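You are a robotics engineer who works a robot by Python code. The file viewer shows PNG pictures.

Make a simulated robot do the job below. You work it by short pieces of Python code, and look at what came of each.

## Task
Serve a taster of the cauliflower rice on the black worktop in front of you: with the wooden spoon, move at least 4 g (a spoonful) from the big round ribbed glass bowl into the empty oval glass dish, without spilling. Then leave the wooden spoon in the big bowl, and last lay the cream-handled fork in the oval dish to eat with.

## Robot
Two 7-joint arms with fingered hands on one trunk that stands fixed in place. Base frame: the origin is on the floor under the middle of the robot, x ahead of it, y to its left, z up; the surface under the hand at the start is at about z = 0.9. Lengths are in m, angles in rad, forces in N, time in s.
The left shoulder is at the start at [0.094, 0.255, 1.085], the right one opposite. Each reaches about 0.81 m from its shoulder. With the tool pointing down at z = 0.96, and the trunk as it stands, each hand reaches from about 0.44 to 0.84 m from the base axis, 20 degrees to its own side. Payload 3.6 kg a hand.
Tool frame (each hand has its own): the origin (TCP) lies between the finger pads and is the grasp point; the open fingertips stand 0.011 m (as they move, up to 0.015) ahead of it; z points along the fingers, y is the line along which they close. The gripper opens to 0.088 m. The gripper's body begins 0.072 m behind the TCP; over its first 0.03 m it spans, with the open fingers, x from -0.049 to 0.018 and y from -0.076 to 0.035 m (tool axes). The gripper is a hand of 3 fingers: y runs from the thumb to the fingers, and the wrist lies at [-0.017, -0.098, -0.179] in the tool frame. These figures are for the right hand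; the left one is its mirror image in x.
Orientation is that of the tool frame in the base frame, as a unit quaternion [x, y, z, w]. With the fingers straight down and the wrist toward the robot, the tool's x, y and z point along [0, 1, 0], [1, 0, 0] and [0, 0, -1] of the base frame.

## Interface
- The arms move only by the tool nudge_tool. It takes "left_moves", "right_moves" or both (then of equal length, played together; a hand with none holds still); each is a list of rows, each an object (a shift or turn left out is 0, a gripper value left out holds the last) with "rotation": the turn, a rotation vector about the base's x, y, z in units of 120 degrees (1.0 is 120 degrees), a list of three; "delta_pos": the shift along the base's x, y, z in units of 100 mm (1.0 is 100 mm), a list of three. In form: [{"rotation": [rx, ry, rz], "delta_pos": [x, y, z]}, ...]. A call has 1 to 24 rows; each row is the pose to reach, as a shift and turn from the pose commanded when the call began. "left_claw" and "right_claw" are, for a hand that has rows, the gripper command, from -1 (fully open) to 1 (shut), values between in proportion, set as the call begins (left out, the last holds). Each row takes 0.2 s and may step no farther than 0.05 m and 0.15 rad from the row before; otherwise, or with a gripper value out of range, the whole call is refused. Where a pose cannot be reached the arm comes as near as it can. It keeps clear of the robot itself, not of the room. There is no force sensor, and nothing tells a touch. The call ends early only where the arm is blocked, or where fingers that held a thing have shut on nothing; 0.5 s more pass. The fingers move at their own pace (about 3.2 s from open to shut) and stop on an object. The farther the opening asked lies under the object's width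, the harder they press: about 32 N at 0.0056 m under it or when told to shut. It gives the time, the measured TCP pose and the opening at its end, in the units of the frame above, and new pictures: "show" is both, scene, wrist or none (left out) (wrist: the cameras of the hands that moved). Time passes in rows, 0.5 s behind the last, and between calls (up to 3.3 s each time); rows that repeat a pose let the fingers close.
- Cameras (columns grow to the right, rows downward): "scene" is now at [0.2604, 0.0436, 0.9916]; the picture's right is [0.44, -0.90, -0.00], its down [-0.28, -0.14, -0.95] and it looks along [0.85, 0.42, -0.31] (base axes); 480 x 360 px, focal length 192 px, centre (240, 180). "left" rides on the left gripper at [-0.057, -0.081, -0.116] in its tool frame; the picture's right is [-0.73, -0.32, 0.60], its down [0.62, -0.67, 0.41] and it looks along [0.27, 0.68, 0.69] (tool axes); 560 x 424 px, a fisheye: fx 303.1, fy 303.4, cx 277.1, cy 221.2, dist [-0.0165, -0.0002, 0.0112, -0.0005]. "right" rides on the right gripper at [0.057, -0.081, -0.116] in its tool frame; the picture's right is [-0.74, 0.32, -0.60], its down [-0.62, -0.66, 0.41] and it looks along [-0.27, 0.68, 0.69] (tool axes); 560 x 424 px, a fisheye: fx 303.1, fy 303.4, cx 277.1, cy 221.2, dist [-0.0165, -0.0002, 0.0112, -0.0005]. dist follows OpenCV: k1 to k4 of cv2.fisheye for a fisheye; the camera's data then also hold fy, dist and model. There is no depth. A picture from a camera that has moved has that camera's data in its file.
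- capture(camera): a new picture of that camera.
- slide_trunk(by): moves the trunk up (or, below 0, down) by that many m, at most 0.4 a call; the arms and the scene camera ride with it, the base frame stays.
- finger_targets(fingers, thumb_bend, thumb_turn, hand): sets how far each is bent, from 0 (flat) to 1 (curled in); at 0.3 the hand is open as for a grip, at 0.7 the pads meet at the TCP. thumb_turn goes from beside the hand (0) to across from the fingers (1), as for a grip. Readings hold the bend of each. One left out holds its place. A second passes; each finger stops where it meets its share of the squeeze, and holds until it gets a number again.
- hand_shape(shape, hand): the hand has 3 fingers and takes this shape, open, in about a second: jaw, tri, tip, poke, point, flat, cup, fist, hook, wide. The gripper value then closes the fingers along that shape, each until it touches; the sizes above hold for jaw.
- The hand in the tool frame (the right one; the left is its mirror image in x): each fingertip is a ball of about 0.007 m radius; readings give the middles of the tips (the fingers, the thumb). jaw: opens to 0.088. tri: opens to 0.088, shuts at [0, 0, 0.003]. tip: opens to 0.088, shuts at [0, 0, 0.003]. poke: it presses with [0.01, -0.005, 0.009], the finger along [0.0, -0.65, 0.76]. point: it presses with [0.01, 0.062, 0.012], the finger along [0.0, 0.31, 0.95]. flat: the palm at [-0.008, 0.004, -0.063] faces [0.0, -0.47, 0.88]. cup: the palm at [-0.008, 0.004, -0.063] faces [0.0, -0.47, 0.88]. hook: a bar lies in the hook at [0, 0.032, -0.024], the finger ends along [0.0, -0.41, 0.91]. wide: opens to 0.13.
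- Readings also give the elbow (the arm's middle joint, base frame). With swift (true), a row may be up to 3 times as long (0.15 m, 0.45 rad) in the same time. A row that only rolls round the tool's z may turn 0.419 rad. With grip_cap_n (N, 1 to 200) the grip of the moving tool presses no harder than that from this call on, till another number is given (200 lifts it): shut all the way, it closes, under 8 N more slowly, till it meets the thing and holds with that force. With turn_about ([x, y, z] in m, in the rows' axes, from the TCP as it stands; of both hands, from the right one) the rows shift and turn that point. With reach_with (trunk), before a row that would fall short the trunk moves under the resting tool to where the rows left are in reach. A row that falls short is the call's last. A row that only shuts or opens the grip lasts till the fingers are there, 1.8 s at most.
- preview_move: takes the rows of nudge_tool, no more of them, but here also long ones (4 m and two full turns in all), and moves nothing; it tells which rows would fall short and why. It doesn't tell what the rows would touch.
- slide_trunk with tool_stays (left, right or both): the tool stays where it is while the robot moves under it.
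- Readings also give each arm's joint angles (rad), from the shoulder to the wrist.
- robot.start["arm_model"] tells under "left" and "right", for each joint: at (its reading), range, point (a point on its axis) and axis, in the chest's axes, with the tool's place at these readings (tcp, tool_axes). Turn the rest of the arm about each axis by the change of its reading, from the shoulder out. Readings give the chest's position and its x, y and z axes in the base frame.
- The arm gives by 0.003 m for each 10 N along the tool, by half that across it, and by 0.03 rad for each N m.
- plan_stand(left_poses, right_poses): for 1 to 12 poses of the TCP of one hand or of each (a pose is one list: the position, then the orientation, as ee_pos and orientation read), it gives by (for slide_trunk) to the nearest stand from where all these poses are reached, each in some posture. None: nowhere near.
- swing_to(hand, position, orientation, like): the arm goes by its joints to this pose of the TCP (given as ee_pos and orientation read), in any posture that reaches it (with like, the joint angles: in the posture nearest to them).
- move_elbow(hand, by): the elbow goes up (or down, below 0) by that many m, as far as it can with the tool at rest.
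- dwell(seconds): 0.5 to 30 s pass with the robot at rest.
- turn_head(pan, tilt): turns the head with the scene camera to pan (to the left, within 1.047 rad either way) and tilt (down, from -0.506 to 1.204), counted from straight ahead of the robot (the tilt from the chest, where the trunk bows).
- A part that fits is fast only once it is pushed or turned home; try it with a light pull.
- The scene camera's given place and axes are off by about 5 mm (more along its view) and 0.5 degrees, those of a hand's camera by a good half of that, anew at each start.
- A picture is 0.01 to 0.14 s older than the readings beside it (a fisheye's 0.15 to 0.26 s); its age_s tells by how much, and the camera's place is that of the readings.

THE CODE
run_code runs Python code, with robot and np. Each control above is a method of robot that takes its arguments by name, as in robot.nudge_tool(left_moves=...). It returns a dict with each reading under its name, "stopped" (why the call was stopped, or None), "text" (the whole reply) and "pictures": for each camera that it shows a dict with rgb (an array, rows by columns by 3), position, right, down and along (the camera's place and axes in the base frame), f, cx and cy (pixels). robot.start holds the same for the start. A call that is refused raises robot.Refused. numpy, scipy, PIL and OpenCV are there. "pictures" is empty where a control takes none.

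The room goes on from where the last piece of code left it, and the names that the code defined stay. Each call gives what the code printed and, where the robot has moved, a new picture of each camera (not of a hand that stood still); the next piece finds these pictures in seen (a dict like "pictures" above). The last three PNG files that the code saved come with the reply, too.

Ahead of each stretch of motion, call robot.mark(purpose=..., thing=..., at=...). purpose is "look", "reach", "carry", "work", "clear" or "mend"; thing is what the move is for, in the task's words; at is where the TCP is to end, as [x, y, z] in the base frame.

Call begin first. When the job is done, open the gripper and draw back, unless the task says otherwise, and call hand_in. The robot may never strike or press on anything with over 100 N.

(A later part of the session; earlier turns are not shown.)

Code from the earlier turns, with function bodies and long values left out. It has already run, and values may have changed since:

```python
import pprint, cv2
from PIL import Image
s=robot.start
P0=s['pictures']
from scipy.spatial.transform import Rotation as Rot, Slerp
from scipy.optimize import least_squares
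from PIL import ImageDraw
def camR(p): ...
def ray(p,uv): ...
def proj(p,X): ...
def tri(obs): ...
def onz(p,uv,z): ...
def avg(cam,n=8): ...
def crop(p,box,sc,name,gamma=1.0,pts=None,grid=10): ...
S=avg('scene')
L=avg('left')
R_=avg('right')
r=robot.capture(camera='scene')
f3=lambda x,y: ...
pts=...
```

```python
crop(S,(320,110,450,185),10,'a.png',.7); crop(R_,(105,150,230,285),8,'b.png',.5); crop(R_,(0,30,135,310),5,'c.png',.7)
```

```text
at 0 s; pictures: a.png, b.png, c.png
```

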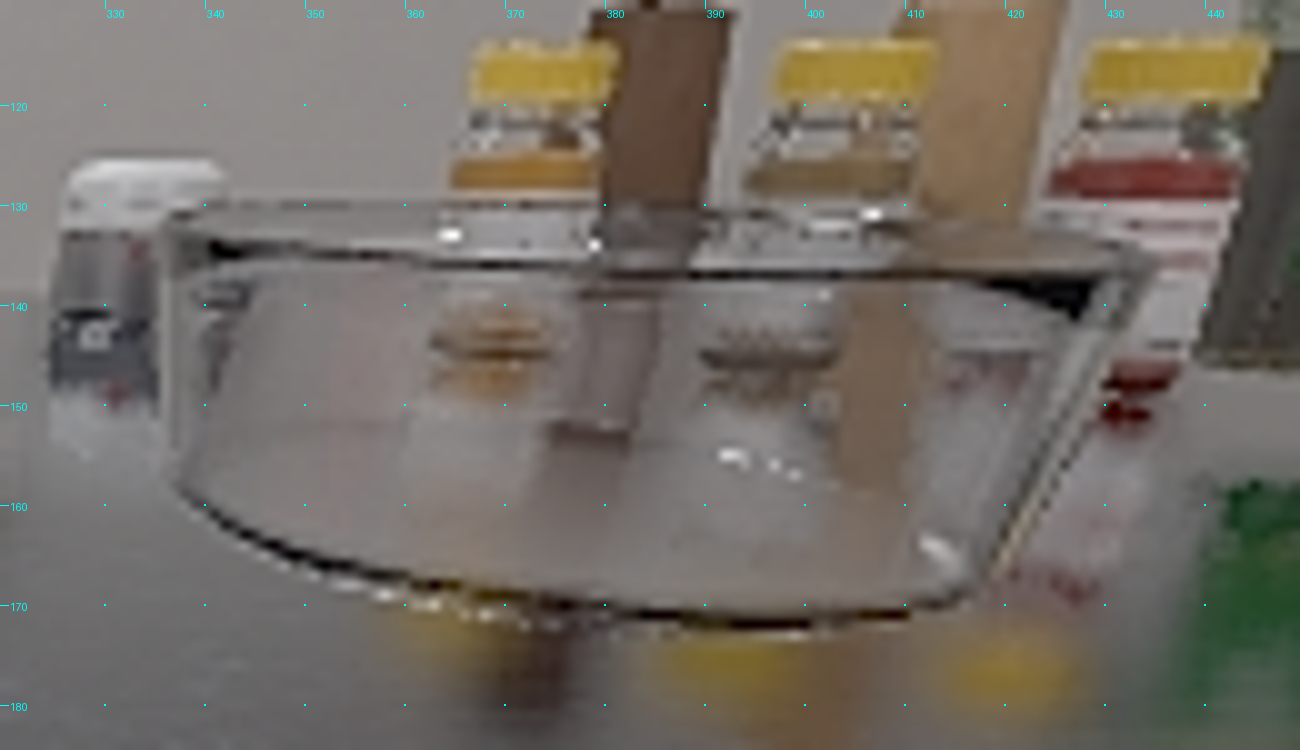

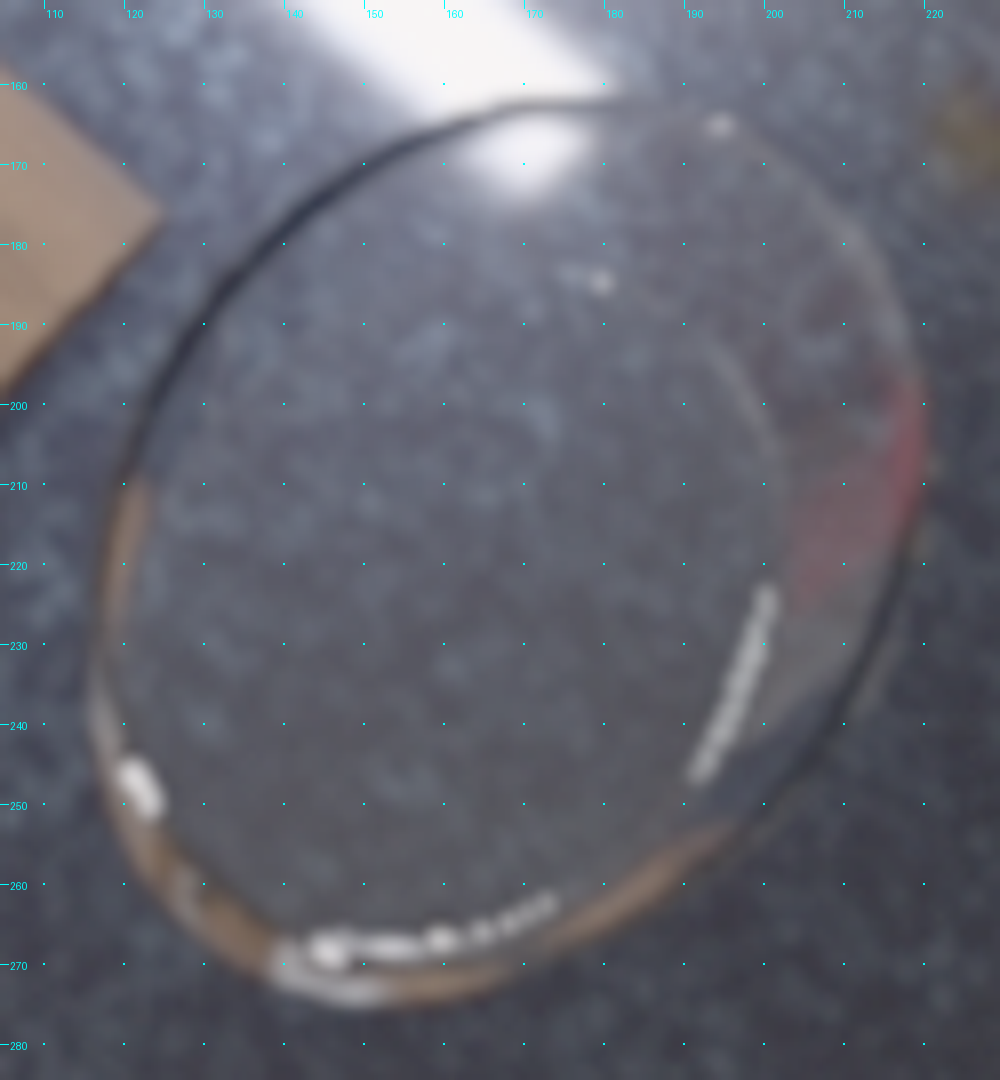

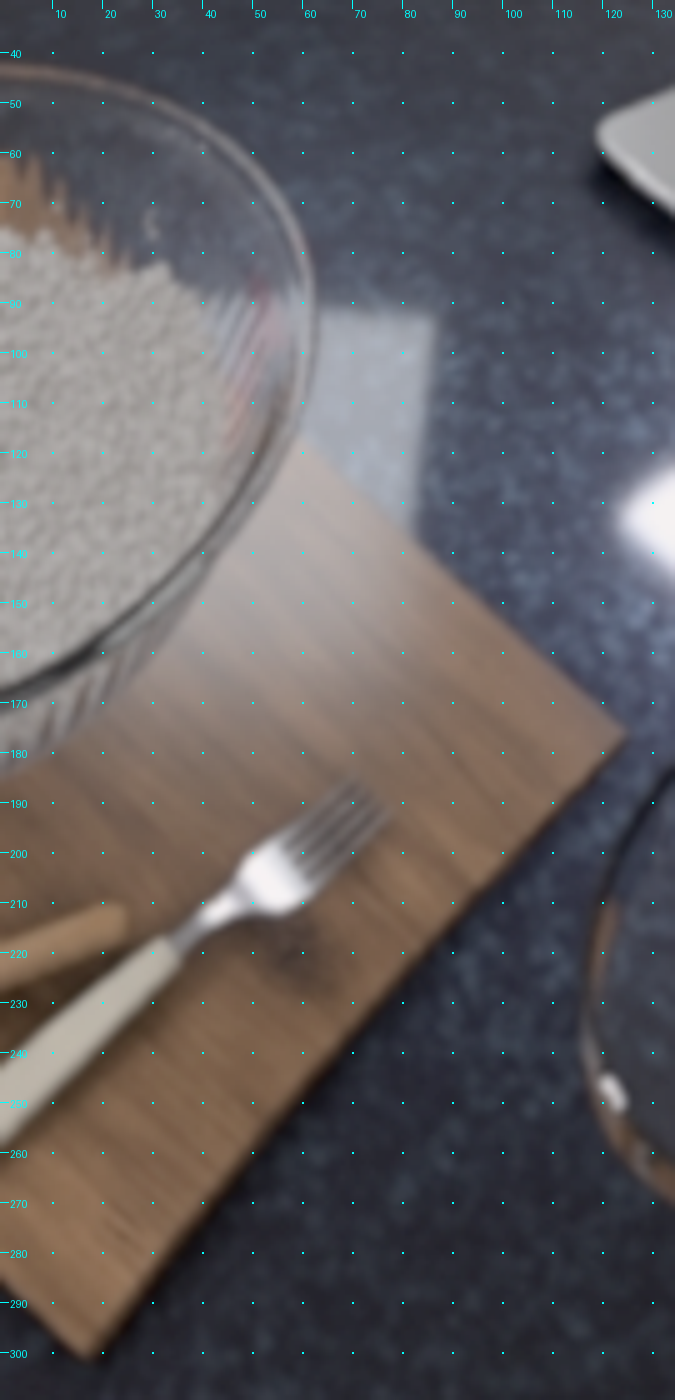

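```python
def corr(p,x):
    q=dict(p); Rm=camR(p); q['position']=np.array(p['position'])+Rm@x[:3]
    Rn=Rm@Rot.from_rotvec(x[3:6]).as_matrix(); q['right'],q['down'],q['along']=Rn.T; return q
cams={'S':S,'L':L,'R':R_}
P={'boardFR':{'S':(300,188),'L':(505.5,201),'R':(17.5,302)},
'boardBR':{'S':(318.5,152.5),'L':(398,111),'R':(125,176)},
'boardFRlow':{'S':(299.5,196.5)},
'spoon end':{'S':(267.5,155.5),'L':(428,181),'R':(25,212.5)},
'fork hs':{'S':(279,158.5),'L':(434,176),'R':(34,218.7)},
'fork end':{'S':(247.5,175),'L':(469,226)},
'tineR':{'S':(297.5,151.5),'L':(411,141.5),'R':(78,191.5)},
'tineL':{'S':(288.5,151.5),'L':(403.5,147.5),'R':(70.5,185)},
'spoon neck':{'S':(136.5,190.5),'L':(449.7,322.5)},
'spoon tip':{'S':(38.7,216.5),'L':(450.5,383.5)},
'scaleFL':{'S':(257.5,138.5),'L':(268,136.5),'R':(118.5,56.5)},
'scaleFR':{'S':(298,140),'L':f3(948,292),'R':f3(494,282)},
'scaleBR':{'S':f3(921,407),'L':f3(868,221),'R':f3(629,203)},
'scaleBL':{'L':f3(748,328),'R':f3(508,106)},
'cap1':{'S':(374.5,114.3),'L':f3(1059,50),'R':f3(806,365)},
'cap2':{'S':(405.5,114),'L':f3(1127,7),'R':f3(879,441)},
'salt':{'S':(334,126),'L':f3(946,141),'R':f3(713,266)},
}
del P['boardFRlow']
rimB={'S':[(129.7,98.5),(140,95),(160,93),(200,92.7),(240,94.5),(260,97.8),(268.8,100.5)],
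 'L':[(242,243),(250,271),(270,290),(300,298),(320,296.5),(408.5,190),(405,167),(390,143),(370,130.5),(340,126.5),(318,132),(295,144),(268,168)],
 'R':[(0,42.5),(20,45),(40,55),(55,71),(62.5,92),(58,116)]}
rimD={'S':[(335.5,132),(435,135.5),(370,129.7),(405,130.7)],
 'L':[(390.5,66),(396,54),(412,44.5),(435,41),(453,43.5),(475,56),(485.7,73),(480,90.5),(463,99.5),(445,101),(420,96.5),(403,87)],
 'R':[(172,161.5),(195,164.5),(212,179),(221,205),(214,237),(198,255),(175,269),(150,275.5),(128,266),(116,240),(119,210),(130,187),(150,169)]}
names=list(P)
th=np.linspace(0,2*np.pi,1441)
def ell(c,a,b,z,phi,th=th):
    x=a*np.cos(th);y=b*np.sin(th)
    return np.c_[c[0]+x*np.cos(phi)-y*np.sin(phi),c[1]+x*np.sin(phi)+y*np.cos(phi),np.full_like(th,z)]
def cdist(C,uv):
    A=C[:-1];B=C[1:];d=B-A; t=np.clip(((uv-A)*d).sum(1)/np.maximum((d*d).sum(1),1e-12),0,1)
    e=A+t[:,None]*d-uv; n=np.hypot(*e.T); i=n.argmin(); return n[i]*np.sign(d[i,0]*e[i,1]-d[i,1]*e[i,0])
def res(x):
    cc={k:corr(cams[k],x[6*i:6*i+6]) for i,k in enumerate('SLR')}
    r=list(x[:6]/np.array([.004,.004,.007,.007,.007,.007]))+list(x[6:18]/np.tile([.0025,.0025,.004,.0045,.0045,.0045],2))
    for j,n in enumerate(names):
        X=x[28+3*j:31+3*j]
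        for k,uv in P[n].items(): r+=list((proj(cc[k],X)[0]-uv)/0.8)
    b=x[18:22]; d=x[22:28]
    for k in 'SLR':
        C=proj(cc[k],ell(b[:2],b[2],b[2],b[3],0)); r+=[cdist(C,np.array(uv))/.8 for uv in rimB[k]]
        C=proj(cc[k],ell(d[:2],d[2],d[3],d[4],d[5])); r+=[cdist(C,np.array(uv))/.8 for uv in rimD[k]]
    return np.array(r)
x0=np.r_[np.zeros(18),.6,.31,.14,1.03,.72,-.04,.1,.075,.96,0,np.concatenate([tri([(cams[k],uv) for k,uv in P[n].items()])[0] for n in names])]
sol=least_squares(res,x0,x_scale=.01,loss='soft_l1'); x=sol.x
print('rms',np.sqrt(np.mean(sol.fun**2))); print(x[:18].reshape(3,6)); print('bowl',x[18:22],'dish',x[22:28])
PT={n:x[28+3*j:31+3*j] for j,n in enumerate(names)}
for n in PT: print(n,PT[n])
CX={'scene':x[:6],'left':x[6:12],'right':x[12:18]}
Sc,Lc,Rc=corr(S,x[:6]),corr(L,x[6:12]),corr(R_,x[12:18])
bowl=x[18:22];dish=x[22:28]
o,d=ray(Sc,(299.5,196.5)); print('table',o+d*(PT['boardFR'][0]-o[0])/d[0])
print('boardFL',onz(Sc,(93,159),PT['boardFR'][2]))
def ortho(p,z,xr,yr,res=.0005,gamma=.7):
    xs=np.arange(xr[1],xr[0],-res); ys=np.arange(yr[1],yr[0],-res)
    Y,X=np.meshgrid(ys,xs); Z=z(X,Y) if callable(z) else np.full_like(X,z)
    uv=proj(p,np.c_[X.ravel(),Y.ravel(),Z.ravel()]).astype(np.float32).reshape(*X.shape,2)
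    a=cv2.remap(p['rgb'],uv[...,0],uv[...,1],cv2.INTER_CUBIC)
    im=Image.fromarray((255*(a/255.)**gamma).astype(np.uint8)); d=ImageDraw.Draw(im)
    for gx in np.arange(np.ceil(xr[0]*20)/20,xr[1],.05):
        for gy in np.arange(np.ceil(yr[0]*20)/20,yr[1],.05):
            u=(yr[1]-gy)/res;v=(xr[1]-gx)/res; d.ellipse([u-1,v-1,u+1,v+1],fill='cyan'); d.text((u+2,v),f'{gx:.2f},{gy:.2f}',fill='cyan')
    return im
ortho(Lc,.912,(.28,.9),(-.2,.55)).save('a.png')
```

```text
rms 0.6885929284208804
[[ 0.0021 -0.0009  0.0055  0.0007  0.0039  0.0052]
 [-0.0002  0.0009  0.0023  0.002  -0.0004 -0.0043]
 [ 0.0005  0.0007 -0.0029 -0.0013 -0.0022 -0.0015]]
bowl [0.6257 0.3046 0.1372 1.0256] dish [ 0.7499 -0.0329  0.115   0.0791  0.9613 -0.0035]
boardFR [0.4892 0.0739 0.911 ]
boardBR [0.7754 0.0763 0.91  ]
spoon end [0.5947 0.1486 0.9275]
fork hs [0.599  0.1318 0.9219]
fork end [0.4962 0.1456 0.9166]
tineR [0.6847 0.1127 0.9222]
tineL [0.6849 0.131  0.9213]
spoon neck [0.4047 0.2502 0.9087]
spoon tip [0.3301 0.2927 0.9008]
scaleFL [1.0114 0.33   0.9119]
scaleFR [1.0119 0.1679 0.9108]
scaleBR [1.2166 0.1643 0.914 ]
scaleBL [1.228  0.3354 0.9084]
cap1 [ 1.0693 -0.0624  0.9999]
cap2 [ 1.0598 -0.1421  0.9996]
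salt [1.1598 0.0546 0.9559]
table [0.4892 0.0737 0.9007]
boardFL [0.4858 0.4918 0.911 ]
at 0 s; pictures: a.png
```

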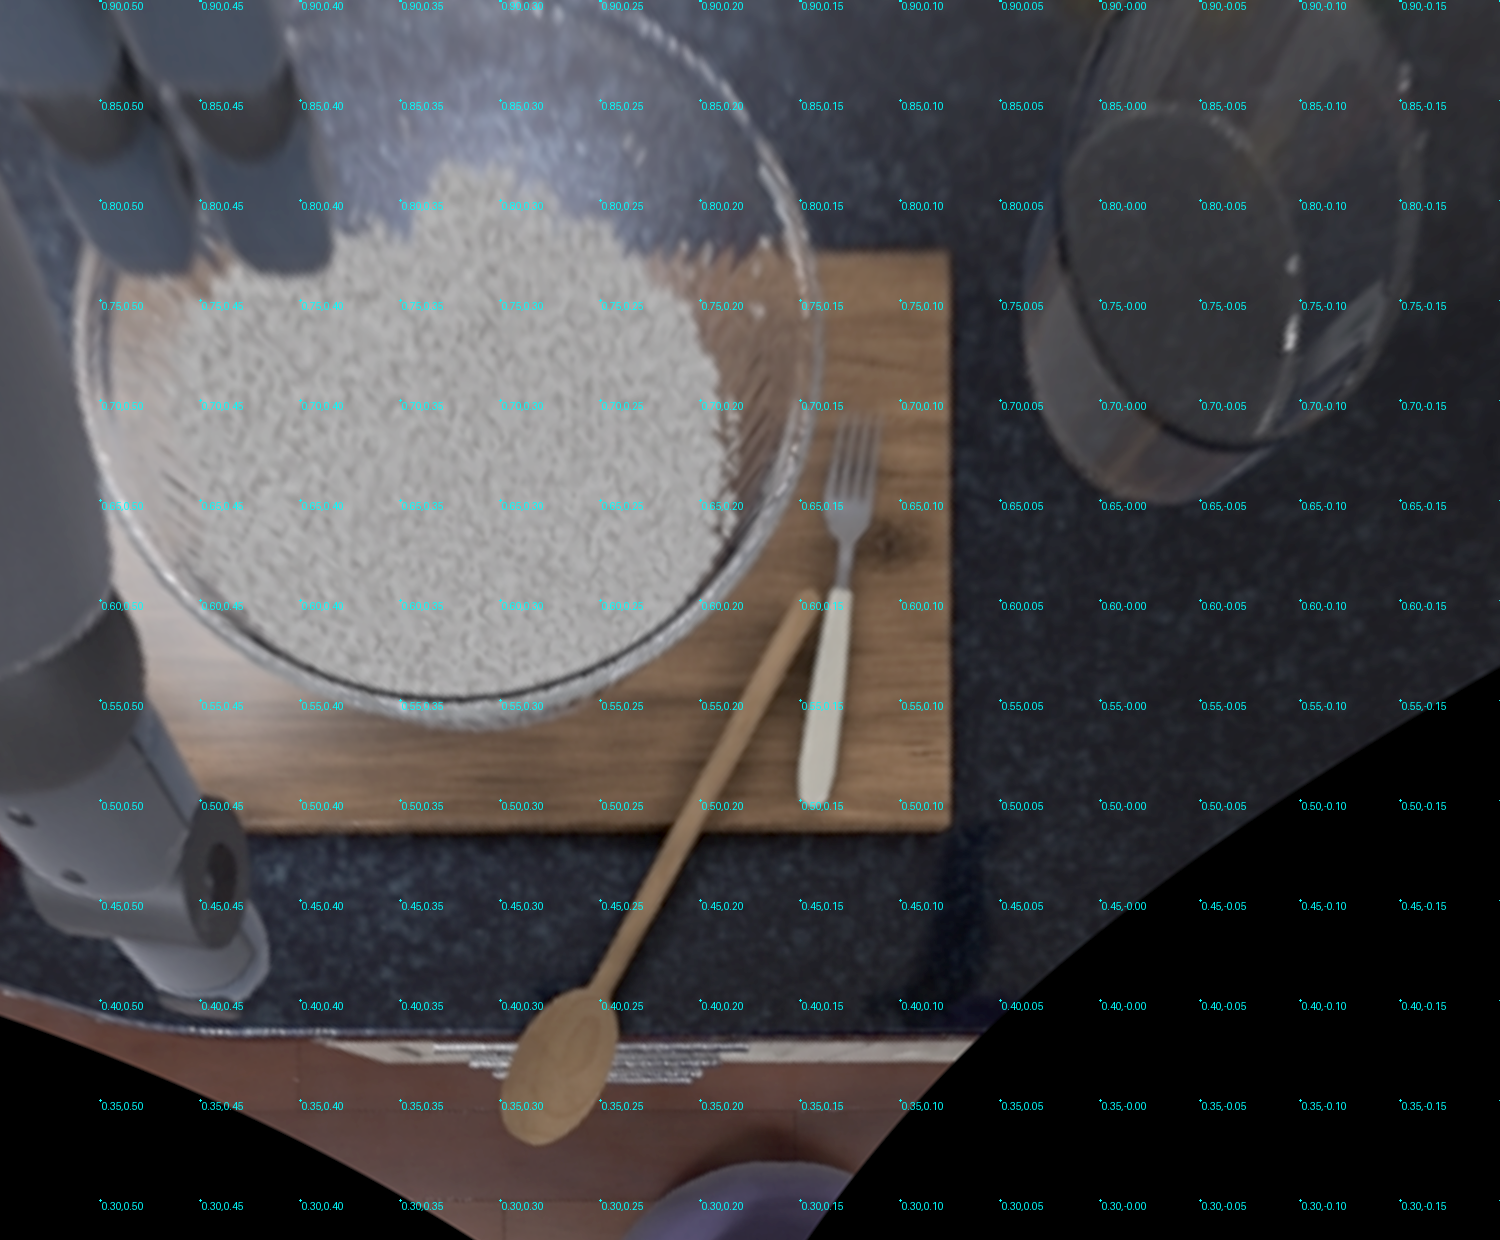

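```python
headS=[(39.5,211),(45,206),(52,202.5),(60,198.7),(70,194.7),(80,191.3),(90,188.7),(100,186.8),(112,185.7),(122,186),(133,198),(126,201.8),(110,207),(100,209.8),(85,214),(70,217.7),(55,219.8),(43,219.6),(38.5,217)]
headL=[(443,325),(437,333),(434.2,347),(434.3,362),(437,373),(442,380.5),(450,383.6),(458,381.5),(464.5,372),(468.5,357),(467.5,343),(463,331),(457,324.5)]
e0=PT['spoon end'];
def headC(x):
    Rm=Rot.from_euler('ZYX',x[3:6]).as_matrix()
    return x[:3]+np.c_[x[6]*np.cos(th),x[7]*np.sin(th),0*th]@Rm.T
def rh(x):
    C=headC(x); a=proj(Sc,C); b=proj(Lc,C)
    return [cdist(a,np.array(u)) for u in headS]+[cdist(b,np.array(u)) for u in headL]
so=least_squares(rh,[.367,.271,.906,np.radians(151.5),.09,0,.043,.025],x_scale=.01); print(so.x,np.degrees(so.x[3:6]),np.round(so.fun,1))
# handle axis from two views
def plane(p,a,b):
    o,d1=ray(p,a);_,d2=ray(p,b); n=np.cross(d1,d2); n/=np.linalg.norm(n); return n,n@o
n1,c1=plane(Sc,(140,189.7),(260,157.2))
for uv,uv2 in [((425.3,186),(432.7,184.5)),((431.7,220),(440.3,219)),((438.3,260),(447.3,259)),((443.6,300),(451.8,299)),((445.3,320),(453.3,319.5))]:
    o,d=ray(Lc,np.mean([uv,uv2],0)); X=o+d*(c1-n1@o)/(n1@d); print(X,np.linalg.norm(X-e0),np.linalg.norm(onz(Lc,uv,X[2])-onz(Lc,uv2,X[2])))
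# bowl outer profile from silhouette
bc=bowl[:2]
for uv in [(264.5,107),(262,120),(258,131),(252,141),(245,150),(237,155.5),(137,107),(143,122),(149,134),(157,145),(166,153)]:
    o,d=ray(Sc,uv); t=((bc-o[:2])@d[:2])/(d[:2]@d[:2]); X=o+t*d; print('prof',uv,round(np.linalg.norm(X[:2]-bc),4),round(X[2],4))
AM=s['arm_model']
def chest(r): return np.array(r['chest position']),np.array(r['chest axes']).T
def fk(q,hand,ch):
    m=AM[hand]; Rm=np.eye(3); t=np.zeros(3); pts=[];axs=[]
    for a,p,q0,qi in zip(m['axis'],m['point'],m['at'],q):
        a=np.array(a);a=a/np.linalg.norm(a);p=np.array(p)
        pts.append(Rm@p+t); axs.append(Rm@a)
        Ri=cv2.Rodrigues(a*(qi-q0))[0]; t=t+Rm@(p-Ri@p); Rm=Rm@Ri
    cp,cR=ch
    return cp+cR@(Rm@np.array(m['tcp'])+t),cR@Rm@np.array(m['tool_axes']).T,cp+np.array(pts)@cR.T,np.array(axs)@cR.T
print(fk(s['right_joint angles'],'right',chest(s)))
```

```text
[ 0.3675  0.2706  0.9074  2.6601  0.0608 -0.2184  0.0433  0.0246] [152.4104   3.4833 -12.5112] [ 0.6  0.1  0.4  0.1 -0.2 -0.6 -0.7 -0.6 -0.1  0.8 -1.5 -1.   0.7  1.2  1.1  0.3 -0.4 -0.9 -0.2  0.4 -0.2  0.4  0.1 -0.3 -0.3  0.7 -0.   0.2 -0.3 -0.2  0.1
  0.6]
[0.5876 0.1503 0.9274] 0.007341681370292265 0.012492300546528971
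[0.5369 0.1785 0.922 ] 0.06534543707436909 0.013660477975394594
[0.4828 0.2078 0.9165] 0.12715554292622377 0.013609090063181738
[0.4323 0.2352 0.9113] 0.1847519246426503 0.011966652277005337
[0.4077 0.2488 0.9087] 0.2129978313197502 0.011513514192513572
prof (264.5, 107) 0.1281 1.0121
prof (262, 120) 0.1238 0.9866
prof (258, 131) 0.1159 0.9639
prof (252, 141) 0.1032 0.9422
prof (245, 150) 0.0877 0.9217
prof (237, 155.5) 0.0694 0.9086
prof (137, 107) 0.1276 1.0111
prof (143, 122) 0.1214 0.9844
prof (149, 134) 0.114 0.9615
prof (157, 145) 0.1022 0.9389
prof (166, 153) 0.0868 0.9207
(array([ 0.5581, -0.0999,  1.2588]), array([[ 0.0001,  1.    , -0.    ],
       [ 1.    , -0.0001, -0.0002],
       [-0.0002, -0.    , -1.    ]]), array([[ 0.0935, -0.1866,  1.0849],
       [ 0.0935, -0.2547,  1.0849],
       [ 0.1771, -0.2734,  1.1225],
       [ 0.3694, -0.2941,  1.2279],
       [ 0.4158, -0.2466,  1.2982],
       [ 0.4603, -0.1166,  1.4378],
       [ 0.4934, -0.1166,  1.3939]]), array([[-0.0002, -1.    , -0.    ],
       [ 0.4097, -0.0001, -0.9122],
       [ 0.8938, -0.1998,  0.4015],
       [-0.4376, -0.5842,  0.6836],
       [ 0.2273,  0.6636,  0.7127],
       [ 0.5877, -0.6771,  0.443 ],
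       [ 0.6018, -0.0002, -0.7986]]))
at 0 s; pictures: none, as the robot has not moved
```

```python
def Rs(head,pitch,lean):
    # tool x at heading 'head', pitched down by 'pitch'; lean>0: wrist sinks toward tool -y
    B=Rot.from_euler('ZYX',np.radians([head,pitch,-lean])).as_matrix()
    return B@np.diag([1,-1,-1.])
print(Rs(90,0,20))
RNG=np.array(AM['right']['range'])
def ik(p,Rm,q,ch,hand='right',it=60,center=0.0):
    q=np.array(q,float)
    mid=RNG.mean(1);hw=(RNG[:,1]-RNG[:,0])/2
    for i in range(it):
        t,Rt,pts,ax=fk(q,hand,ch)
        e=np.r_[p-t,.3*cv2.Rodrigues(Rm@Rt.T)[0].ravel()]
        J=np.r_[np.cross(ax,t-pts).T,.3*ax.T]
        Ji=J.T@np.linalg.inv(J@J.T+1e-4*np.eye(6))
        dq=Ji@e
        if center and i<it-10:
            u=(q-mid)/hw; dq+=(np.eye(7)-Ji@J)@(-center*u**5)
        elif np.linalg.norm(e)<1e-5: break
        n=np.abs(dq).max(); q=np.clip(q+dq*min(1,.3/max(n,1e-9)),RNG[:,0],RNG[:,1])
    return q,np.linalg.norm(e),pts
A0=np.array([0.5935,0.1475,0.928]); ax0=np.array([0.4077,0.2488,0.9087])-A0; ax0/=np.linalg.norm(ax0); print(ax0)
poses={'pre':(A0+.148*ax0+[-.01,-.03,.14],Rs(151.4,5,12)),'grasp':(A0+.148*ax0,Rs(151.4,5,12)),
'lift':(np.array([.5,.18,1.1]),Rs(130,10,5)),
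'entry':(np.array([.626,.2,1.10]),Rs(90,45,0)),
'in':(np.array([.626,.23,1.03]),Rs(90,22,0)),
'out':(np.array([.626,.21,1.06]),Rs(90,0,0)),
'dish':(np.array([.72,-.14,1.0]),Rs(75,0,0)),
'dumpP':(np.array([.73,-.11,1.08]),Rs(75,65,0)),
'dumpR':(np.array([.72,-.12,1.04]),Rs(75,35,55)),
'fork':(np.array([.56,.137,.922]),Rs(172,0,5)),
'forkup':(np.array([.6,.1,1.0]),Rs(172,0,5)),
'forkdish':(np.array([.72,-.033,.925]),Rs(180,0,5))}
c0=chest(s)
for name,ch in [('now',c0),('+.12',(c0[0]+[0,0,.12],c0[1])),('+.25',(c0[0]+[0,0,.25],c0[1])),('+.25 upright',(c0[0]+[-.06,0,.25],np.eye(3)))]:
    q=s['right_joint angles']; print(name)
    for k,(p,Rm) in poses.items():
        q,e,pts=ik(p,Rm,q,ch,center=.2,it=100); print(f'{k:9s}',np.round(q,2),round(e,4),'elbow',np.round(pts[3],2),'wrist',np.round(pts[5],2))
print(robot.plan_stand(right_poses=[list(map(float,np.r_[p,Rot.from_matrix(Rm).as_quat()])) for p,Rm in poses.values()])['text'])
```

```text
[[ 0.      0.9397  0.342 ]
 [ 1.     -0.     -0.    ]
 [-0.      0.342  -0.9397]]
[-0.8744  0.4767 -0.0908]
now
pre       [ 1.97 -0.04 -1.38  1.6   1.21 -1.09  0.67] 0.0 elbow [ 0.4  -0.21  1.15] wrist [0.39 0.07 1.21]
grasp     [ 1.61 -0.12 -1.47  1.54  0.85 -1.02  0.67] 0.0 elbow [ 0.4  -0.19  1.04] wrist [0.4  0.1  1.07]
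lift      [ 2.2  -0.2  -1.44  1.26  1.33 -1.33  0.78] 0.0 elbow [ 0.36 -0.16  1.21] wrist [0.41 0.12 1.27]
entry     [ 2.15 -0.4  -1.72  0.06  1.01 -1.82  0.51] 0.3146 elbow [ 0.36 -0.12  1.19] wrist [0.58 0.04 1.28]
in        [ 2.03 -0.4  -1.51  0.06  0.97 -1.58  0.78] 0.2545 elbow [ 0.36 -0.11  1.16] wrist [0.58 0.07 1.22]
out       [ 2.08 -0.4  -1.37  0.13  1.11 -1.38  0.87] 0.1328 elbow [ 0.36 -0.11  1.17] wrist [0.56 0.08 1.25]
dish      [ 2.29  0.39 -2.21  1.34  1.52 -1.03 -3.  ] 0.6167 elbow [ 0.36 -0.35  1.22] wrist [ 0.59 -0.18  1.17]
dumpP     [ 2.4  -0.24 -2.49  0.93  1.47 -1.67 -3.  ] 0.8156 elbow [ 0.35 -0.16  1.24] wrist [0.58 0.01 1.2 ]
dumpR     [ 2.76 -0.4  -2.57  1.56  1.38 -0.8  -3.  ] 0.5502 elbow [ 0.27 -0.12  1.31] wrist [0.45 0.04 1.15]
fork      [ 1.63 -0.05 -1.29  1.06 -1.56  1.07 -3.  ] 0.1673 elbow [ 0.4  -0.21  1.05] wrist [0.56 0.02 1.09]
forkup    [ 1.74 -0.1  -1.08  0.8  -1.54  1.28 -3.  ] 0.2215 elbow [ 0.4  -0.2   1.09] wrist [ 0.61 -0.01  1.17]
forkdish  [ 1.64  0.   -0.95  0.43 -1.5   1.4  -3.  ] 0.4606 elbow [ 0.4  -0.2   1.09] wrist [ 0.69 -0.15  1.09]
+.12
pre       [ 1.65 -0.03 -1.45  1.69  0.88 -1.07  0.71] 0.0 elbow [ 0.4  -0.22  1.17] wrist [0.39 0.07 1.21]
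grasp     [ 1.24 -0.13 -1.45  1.44  0.55 -0.94  0.53] 0.0 elbow [ 0.36 -0.19  1.06] wrist [0.4  0.1  1.07]
lift      [ 1.93 -0.18 -1.53  1.44  1.04 -1.29  0.95] 0.0 elbow [ 0.39 -0.17  1.26] wrist [0.41 0.12 1.27]
entry     [ 1.87 -0.4  -1.64  0.33  0.75 -1.88  0.74] 0.3997 elbow [ 0.37 -0.11  1.23] wrist [ 0.64 -0.01  1.26]
in        [ 1.75 -0.4  -1.44  0.07  0.68 -1.49  0.89] 0.2724 elbow [ 0.37 -0.11  1.2 ] wrist [0.6  0.07 1.2 ]
out       [ 2.   -0.4  -0.39  0.03  1.66 -2.01 -3.  ] 0.8744 elbow [ 0.38 -0.14  1.26] wrist [ 0.63 -0.01  1.35]
dish      [ 2.21  0.22 -2.53  1.31  1.54 -0.7  -3.  ] 0.5579 elbow [ 0.38 -0.31  1.31] wrist [ 0.6  -0.18  1.17]
dumpP     [ 2.16 -0.28 -2.53  0.81  1.5  -1.62 -3.  ] 0.7848 elbow [ 0.38 -0.15  1.3 ] wrist [0.6  0.01 1.22]
dumpR     [ 2.47 -0.4  -2.57  1.5   1.18 -0.98 -3.  ] 0.5103 elbow [ 0.32 -0.12  1.37] wrist [0.47 0.04 1.17]
fork      [ 1.45 -0.08 -1.4   0.94 -1.57  0.89 -3.  ] 0.2142 elbow [ 0.39 -0.2   1.11] wrist [0.57 0.03 1.1 ]
forkup    [ 1.55 -0.06 -1.2   0.84 -1.55  1.1  -3.  ] 0.2451 elbow [ 0.4  -0.21  1.15] wrist [ 0.61 -0.01  1.17]
forkdish  [ 1.55 -0.12 -0.97  0.1  -1.47  1.27 -3.  ] 0.4672 elbow [ 0.4  -0.23  1.13] wrist [ 0.68 -0.16  1.09]
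+.25
pre       [ 1.23 -0.03 -1.43  1.61  0.54 -1.01  0.55] 0.0 elbow [ 0.36 -0.22  1.18] wrist [0.39 0.07 1.21]
grasp     [ 0.95 -0.19 -1.42  1.11  0.37 -0.67  0.36] 0.0 elbow [ 0.3  -0.17  1.12] wrist [0.4  0.1  1.07]
lift      [ 1.52 -0.18 -1.53  1.44  0.63 -1.3   0.92] 0.0 elbow [ 0.39 -0.17  1.26] wrist [0.41 0.12 1.27]
entry     [ 1.55 -0.4  -1.57  0.33  0.43 -1.82  0.82] 0.4166 elbow [ 0.36 -0.11  1.28] wrist [ 0.63 -0.01  1.22]
in        [ 1.44 -0.4  -1.41  0.33  0.37 -1.51  1.06] 0.3958 elbow [ 0.36 -0.11  1.26] wrist [ 0.62 -0.01  1.17]
out       [ 2.97  0.34  1.37  0.03  2.86 -0.89 -3.  ] 1.5712 elbow [ 0.2  -0.34  1.62] wrist [ 0.3  -0.38  1.88]
dish      [ 2.97  2.57  1.69  0.03  2.72 -2.01 -3.  ] 1.1172 elbow [-0.   -0.4   1.07] wrist [-0.09 -0.57  0.86]
dumpP     [-0.6   2.57  0.8   0.03  1.73 -2.01 -3.  ] 1.0048 elbow [ 0.28 -0.41  1.54] wrist [ 0.41 -0.58  1.73]
dumpR     [-1.15  2.57  1.52  0.03  2.33 -2.01 -3.  ] 0.7587 elbow [ 0.36 -0.4   1.4 ] wrist [ 0.59 -0.57  1.45]
fork      [-1.15  2.57  1.2   0.03  2.   -2.01 -3.  ] 0.8276 elbow [ 0.37 -0.4   1.39] wrist [ 0.59 -0.57  1.44]
forkup    [-1.15  2.57  1.24  0.03  2.03 -2.01 -3.  ] 0.7613 elbow [ 0.37 -0.4   1.39] wrist [ 0.59 -0.57  1.45]
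forkdish  [-1.15  2.57  1.39  0.03  2.11 -2.01 -3.  ] 0.6628 elbow [ 0.36 -0.4   1.39] wrist [ 0.59 -0.57  1.45]
+.25 upright
pre       [ 1.09 -0.06 -1.4   1.38  0.69 -0.87  0.38] 0.0 elbow [ 0.31 -0.21  1.2 ] wrist [0.39 0.07 1.21]
grasp     [ 0.87 -0.29 -1.41  0.77  0.67 -0.49  0.1 ] 0.0 elbow [ 0.26 -0.14  1.15] wrist [0.4  0.1  1.07]
lift      [ 1.31 -0.21 -1.47  1.19  0.67 -1.16  0.74] 0.0 elbow [ 0.32 -0.16  1.27] wrist [0.41 0.12 1.27]
entry     [ 1.38 -0.4  -1.61  0.03  0.44 -1.62  0.73] 0.3654 elbow [ 0.32 -0.13  1.28] wrist [0.56 0.02 1.24]
in        [ 1.28 -0.4  -1.48  0.03  0.45 -1.3   0.97] 0.336 elbow [ 0.31 -0.13  1.26] wrist [0.55 0.02 1.19]
out       [ 1.34 -0.4  -1.39  0.03  0.66 -0.99  1.  ] 0.2034 elbow [ 0.31 -0.12  1.27] wrist [0.54 0.04 1.22]
dish      [ 1.28 -0.18 -1.5   0.03  1.   -0.76  0.73] 0.0233 elbow [ 0.33 -0.21  1.25] wrist [ 0.6  -0.13  1.17]
dumpP     [ 1.33 -0.4  -1.87  0.03  0.5  -1.49  0.51] 0.1324 elbow [ 0.32 -0.15  1.27] wrist [ 0.57 -0.01  1.21]
dumpR     [ 0.99 -0.4  -2.2   0.03 -0.47  2.01  1.29] 0.9722 elbow [ 0.27 -0.11  1.19] wrist [ 0.51 -0.01  1.06]
fork      [ 1.08 -0.4  -1.45  0.03 -1.1   0.85  1.76] 0.0545 elbow [ 0.29 -0.14  1.2 ] wrist [ 0.52 -0.01  1.08]
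forkup    [ 1.24 -0.38 -1.25  0.03 -1.27  0.99  1.81] 0.0448 elbow [ 0.31 -0.15  1.24] wrist [ 0.56 -0.02  1.16]
forkdish  [ 1.16 -0.16 -1.16  0.03 -1.25  1.16  1.44] 0.1607 elbow [ 0.32 -0.22  1.21] wrist [ 0.58 -0.15  1.11]
by: None
at 0 s; pictures: scene
```

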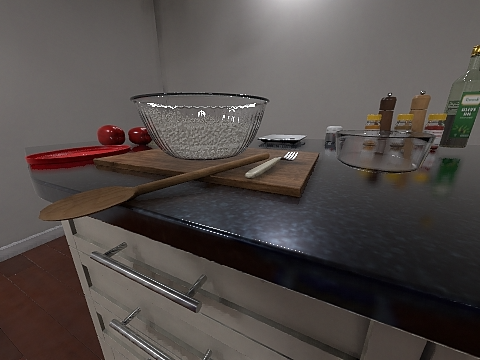

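```python
def ik(p,Rm,q,ch,hand,w=.02):
    q=np.clip(np.array(q,float),RNG[:,0]+1e-3,RNG[:,1]-1e-3); mid=RNG.mean(1);hw=(RNG[:,1]-RNG[:,0])/2
    def f(x):
        t,Rt,pts,ax=fk(x,hand,ch)
        return np.r_[10*(p-t),3*cv2.Rodrigues(Rm@Rt.T)[0].ravel(),w*(x-q),w*((x-mid)/hw)**6]
    so=least_squares(f,q,bounds=(RNG[:,0],RNG[:,1])); return so.x,np.linalg.norm(so.fun[:6])/10,fk(so.x,hand,ch)[2]
def show(poses,hand,q,ch):
    for k,(p,Rm) in poses.items():
        q,e,pts=ik(np.array(p),Rm,q,ch,hand); print(f'{k:9s}',np.round(q,2),round(e,4),'elbow',np.round(pts[3],2),'wrist',np.round(pts[5],2),round(np.linalg.norm(pts[5]-pts[1]),3))
def pose_of(r,hand): return np.array(r[hand+'_ee_pos']),Rot.from_quat(r[hand+'_orientation']).as_matrix()
def rows_from(base,ps):
    return [{'delta_pos':[float(v) for v in (np.array(p)-base[0])*10],'rotation':[float(v) for v in Rot.from_matrix(Rm@base[1].T).as_rotvec()/np.radians(120)]} for p,Rm in ps]
G=A0+.148*ax0
posesL={'pre':(G+[-.01,-.03,.14],Rs(151.4,5,12)),'grasp':(G,Rs(151.4,5,12)),
'lift':([.47,.2,1.08],Rs(140,5,5)),'mid':([.53,.2,1.11],Rs(100,20,0)),
'entry':([.575,.21,1.10],Rs(60,45,0)),
'in':([.585,.23,1.03],Rs(60,22,0)),
'out':([.575,.21,1.06],Rs(60,0,0)),
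'c1':([.57,.13,1.06],Rs(30,0,0)),
'dish':([.61,-.033,1.0],Rs(0,0,0)),
'dumpR':([.61,-.033,1.03],Rs(0,20,65))}
show(posesL,'left',s['left_joint angles'],c0)
print(robot.preview_move(left_moves=rows_from(pose_of(s,'left'),posesL.values()))['text'])
posesR={'pre':([.55,.1,1.05],Rs(172,10,5)),'fork':([.55,.138,.922],Rs(172,10,5)),
'forkup':([.58,.1,1.0],Rs(172,10,5)),
'forkdishup':([.70,-.033,1.0],Rs(170,10,5)),
'forkdish':([.71,-.033,.925],Rs(170,10,5))}
show(posesR,'right',s['right_joint angles'],c0)
print(robot.preview_move(right_moves=rows_from(pose_of(s,'right'),posesR.values()))['text'])
pl=lambda ps:[list(map(float,np.r_[p,Rot.from_matrix(Rm).as_quat()])) for p,Rm in ps]
print(robot.plan_stand(right_poses=pl(posesR.values()))['text'],robot.plan_stand(left_poses=pl(posesL.values()))['text'])
```

```text
pre       [ 2.57  0.42 -1.96  2.13  1.67 -1.9   2.57] 0.0001 elbow [0.31 0.36 1.29] wrist [0.36 0.09 1.21] 0.341
grasp     [ 2.3   0.42 -2.2   2.24  1.36 -1.75  2.81] 0.0 elbow [0.36 0.36 1.22] wrist [0.37 0.12 1.07] 0.314
lift      [ 2.63  0.59 -1.95  2.12  1.62 -1.76  2.23] 0.0 elbow [0.28 0.4  1.29] wrist [0.37 0.13 1.25] 0.345
mid       [ 2.44  0.94 -1.77  1.99  1.55 -1.24  1.39] 0.0 elbow [0.26 0.49 1.21] wrist [0.42 0.26 1.27] 0.377
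entry     [ 1.87  0.9  -1.3   1.38  2.24 -1.21  0.24] 0.0 elbow [0.31 0.48 1.11] wrist [0.56 0.38 1.21] 0.499
in        [ 1.88  0.94 -1.41  1.55  1.9  -1.14  0.21] 0.0 elbow [0.3  0.49 1.11] wrist [0.54 0.35 1.19] 0.47
out       [ 2.06  0.86 -1.47  1.73  1.57 -1.25  0.39] 0.0 elbow [0.31 0.47 1.15] wrist [0.5  0.27 1.24] 0.434
c1        [ 1.96  0.66 -1.36  1.55  1.8  -1.26 -0.11] 0.0 elbow [0.35 0.42 1.14] wrist [0.54 0.22 1.24] 0.469
dish      [ 1.83  0.04 -1.31  0.82  1.9  -1.35 -0.8 ] 0.0001 elbow [0.41 0.24 1.11] wrist [0.63 0.06 1.18] 0.574
dumpR     [ 1.2   0.17 -0.65  1.12  2.25 -0.96 -0.94] 0.0 elbow [0.37 0.29 0.94] wrist [0.62 0.17 1.01] 0.539
every row is in reach
left fingertips at the last pose, as now bent (base frame): [[0.615, -0.059, 1.077], [0.634, -0.059, 1.07], [0.593, -0.014, 0.987]]
pre       [ 1.68  0.   -0.96  1.31  1.32 -1.38 -0.29] 0.0 elbow [ 0.41 -0.23  1.07] wrist [ 0.52 -0.01  1.22] 0.511
fork      [ 1.47 -0.03 -1.12  1.3   1.18 -1.16 -0.31] 0.0 elbow [ 0.4  -0.22  1.01] wrist [0.52 0.03 1.09] 0.513
forkup    [ 1.63  0.01 -1.03  1.22  1.33 -1.27 -0.4 ] 0.0 elbow [ 0.4  -0.23  1.06] wrist [ 0.55 -0.01  1.17] 0.526
forkdishup [ 1.74  0.03 -0.91  0.59  1.49 -1.33 -0.99] 0.0001 elbow [ 0.41 -0.24  1.09] wrist [ 0.67 -0.14  1.17] 0.591
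forkdish  [ 1.63  0.01 -0.93  0.52  1.49 -1.23 -1.1 ] 0.0 elbow [ 0.41 -0.23  1.06] wrist [ 0.68 -0.14  1.1 ] 0.595
every row is in reach
right fingertips at the last pose, as now bent (base frame): [[0.707, 0.017, 0.925], [0.727, 0.014, 0.929], [0.701, -0.085, 0.92]]
by: None by: -0.1
at 0 s; pictures: scene
```

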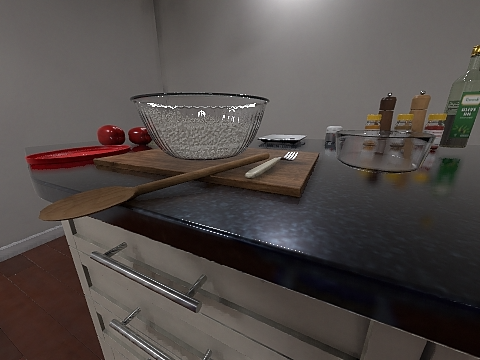

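```python
from scipy.interpolate import PchipInterpolator, CubicSpline
CMD={h:pose_of(s,h) for h in('left','right')}
def to6(pose):
    e=np.degrees(Rot.from_matrix(pose[1]@np.diag([1,-1,-1.])).as_euler('ZYX')); return np.r_[pose[0],e[0]%360 if e[0]<-90 else e[0],e[1],-e[2]]
def fr6(v): return np.array(v[:3]),Rs(*v[3:])
def path(wps,n,ease=.3,rw=.25):
    W=np.array(wps,float); d=np.diff(W,axis=0)
    u=np.r_[0,np.cumsum(np.sqrt((d[:,:3]**2).sum(1)+(rw*np.radians(d[:,3:]))**2@np.ones(3)))]; u/=u[-1]
    f=PchipInterpolator(u,W)
    t=np.linspace(0,1,2001); v=np.minimum(1,np.minimum(t,1-t)/ease); v=np.sin(v*np.pi/2); c=np.cumsum(v); c/=c[-1]
    return f(np.interp(np.arange(1,n+1)/n,t,c))
def go(hand,V,claw=None,dry=False,**kw):
    ps=[fr6(v) for v in V]; rows=rows_from(CMD[hand],ps); allp=[CMD[hand]]+ps
    st=max(np.linalg.norm(a[0]-b[0]) for a,b in zip(allp,allp[1:])); sr=max(Rot.from_matrix(a[1]@b[1].T).magnitude() for a,b in zip(allp,allp[1:]))
    pv=robot.preview_move(**{hand+'_moves':rows})['text'].split('\n')[0]; print(len(rows),'rows, step',round(st,4),round(sr,3),pv)
    if dry or not pv.startswith('every row'): return None
    a={hand+'_moves':rows,**kw}
    if claw is not None: a[hand+'_claw']=claw
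    r=robot.nudge_tool(**a); CMD[hand]=ps[-1]; global LAST; LAST=r
    print('stopped',r['stopped'],'t',r['time'],'\n cmd',to6(CMD[hand]),'\n got',to6(pose_of(r,hand)),'\n w',r[hand+'_width'],r[hand+'_fingertips'],'q',r[hand+'_joint angles'],'elbow',r[hand+'_elbow'],'chest',r['chest position'])
    if r['stopped']: print(r['text'])
    return r
Rg=Rs(151.4,5,12); pre=G-0.07*Rg[:,2]; print(G,pre)
robot.mark(purpose='reach',thing='wooden spoon',at=[float(v) for v in G])
V=path([to6(CMD['left']),np.r_[G-.16*Rg[:,2]+[0,.015,0],138,4,10],np.r_[pre,151.4,5,12]],15)
r=go('left',V,claw=0.2)
```

```text
[0.4641 0.2181 0.9146] [0.4519 0.2081 0.9828]
15 rows, step 0.0256 0.107 every row is in reach
stopped None t 4.0 
 cmd [  0.4519   0.2081   0.9828 151.4      5.      12.    ] 
 got [  0.4514   0.2056   0.9839 151.2176   4.6762  11.868 ] 
 w 0.0336 [[-0.0101, 0.0245, 0.0035], [0.0097, 0.0248, 0.0037], [0.0004, -0.0247, 0.0018]] q [2.498, 0.417, -2.103, 2.26, 1.566, -1.784, 2.721] elbow [0.3237, 0.3594, 1.2714] chest [0.0783, 0.0001, 1.0898]
at 4 s; pictures: scene, left
```

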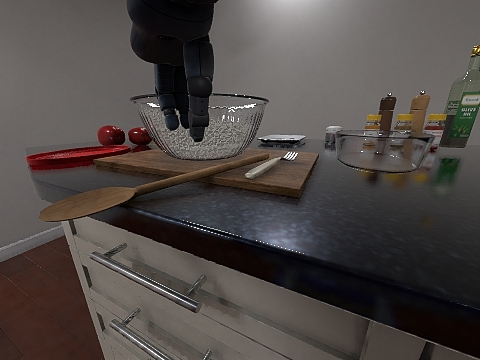

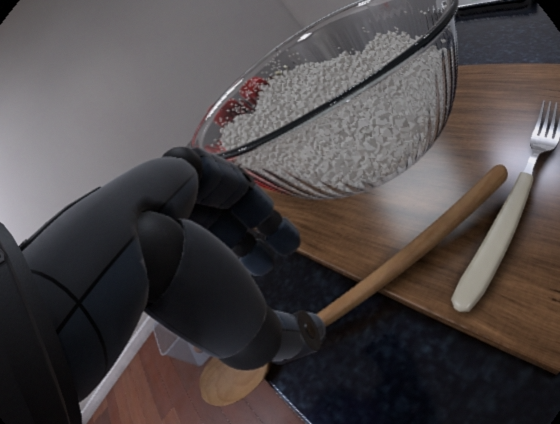

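```python
L1=avg('left',6); S1=avg('scene',6); r1=LAST
L1c=corr(L1,CX['left']); S1c=corr(S1,CX['scene'])
print(L1['position'],S1['position'])
axis=A0+np.arange(0,.31,.02)[:,None]*ax0
tp,tR=pose_of(LAST,'left'); tips=tp+np.array(LAST['left_fingertips'])@tR.T
ov=[('red',axis),('yellow',headC(so.x)[::40]),('lime',ell(bc,bowl[2],bowl[2],bowl[3],0)[::20]),('magenta',np.array([PT[k] for k in('fork hs','fork end','tineL','tineR','boardFR')])),('white',tips)]
crop(L1c,(180,0,560,424),3,'a.png',.7,ov,grid=20)
crop(L1c,(190,330,300,420),10,'b.png',.8,ov)
crop(S1c,(120,80,320,210),7,'c.png',.6,ov)
```

```text
[0.4451 0.0908 1.0855] [0.2605 0.043  0.9923]
at 4 s; pictures: a.png, b.png, c.png
```

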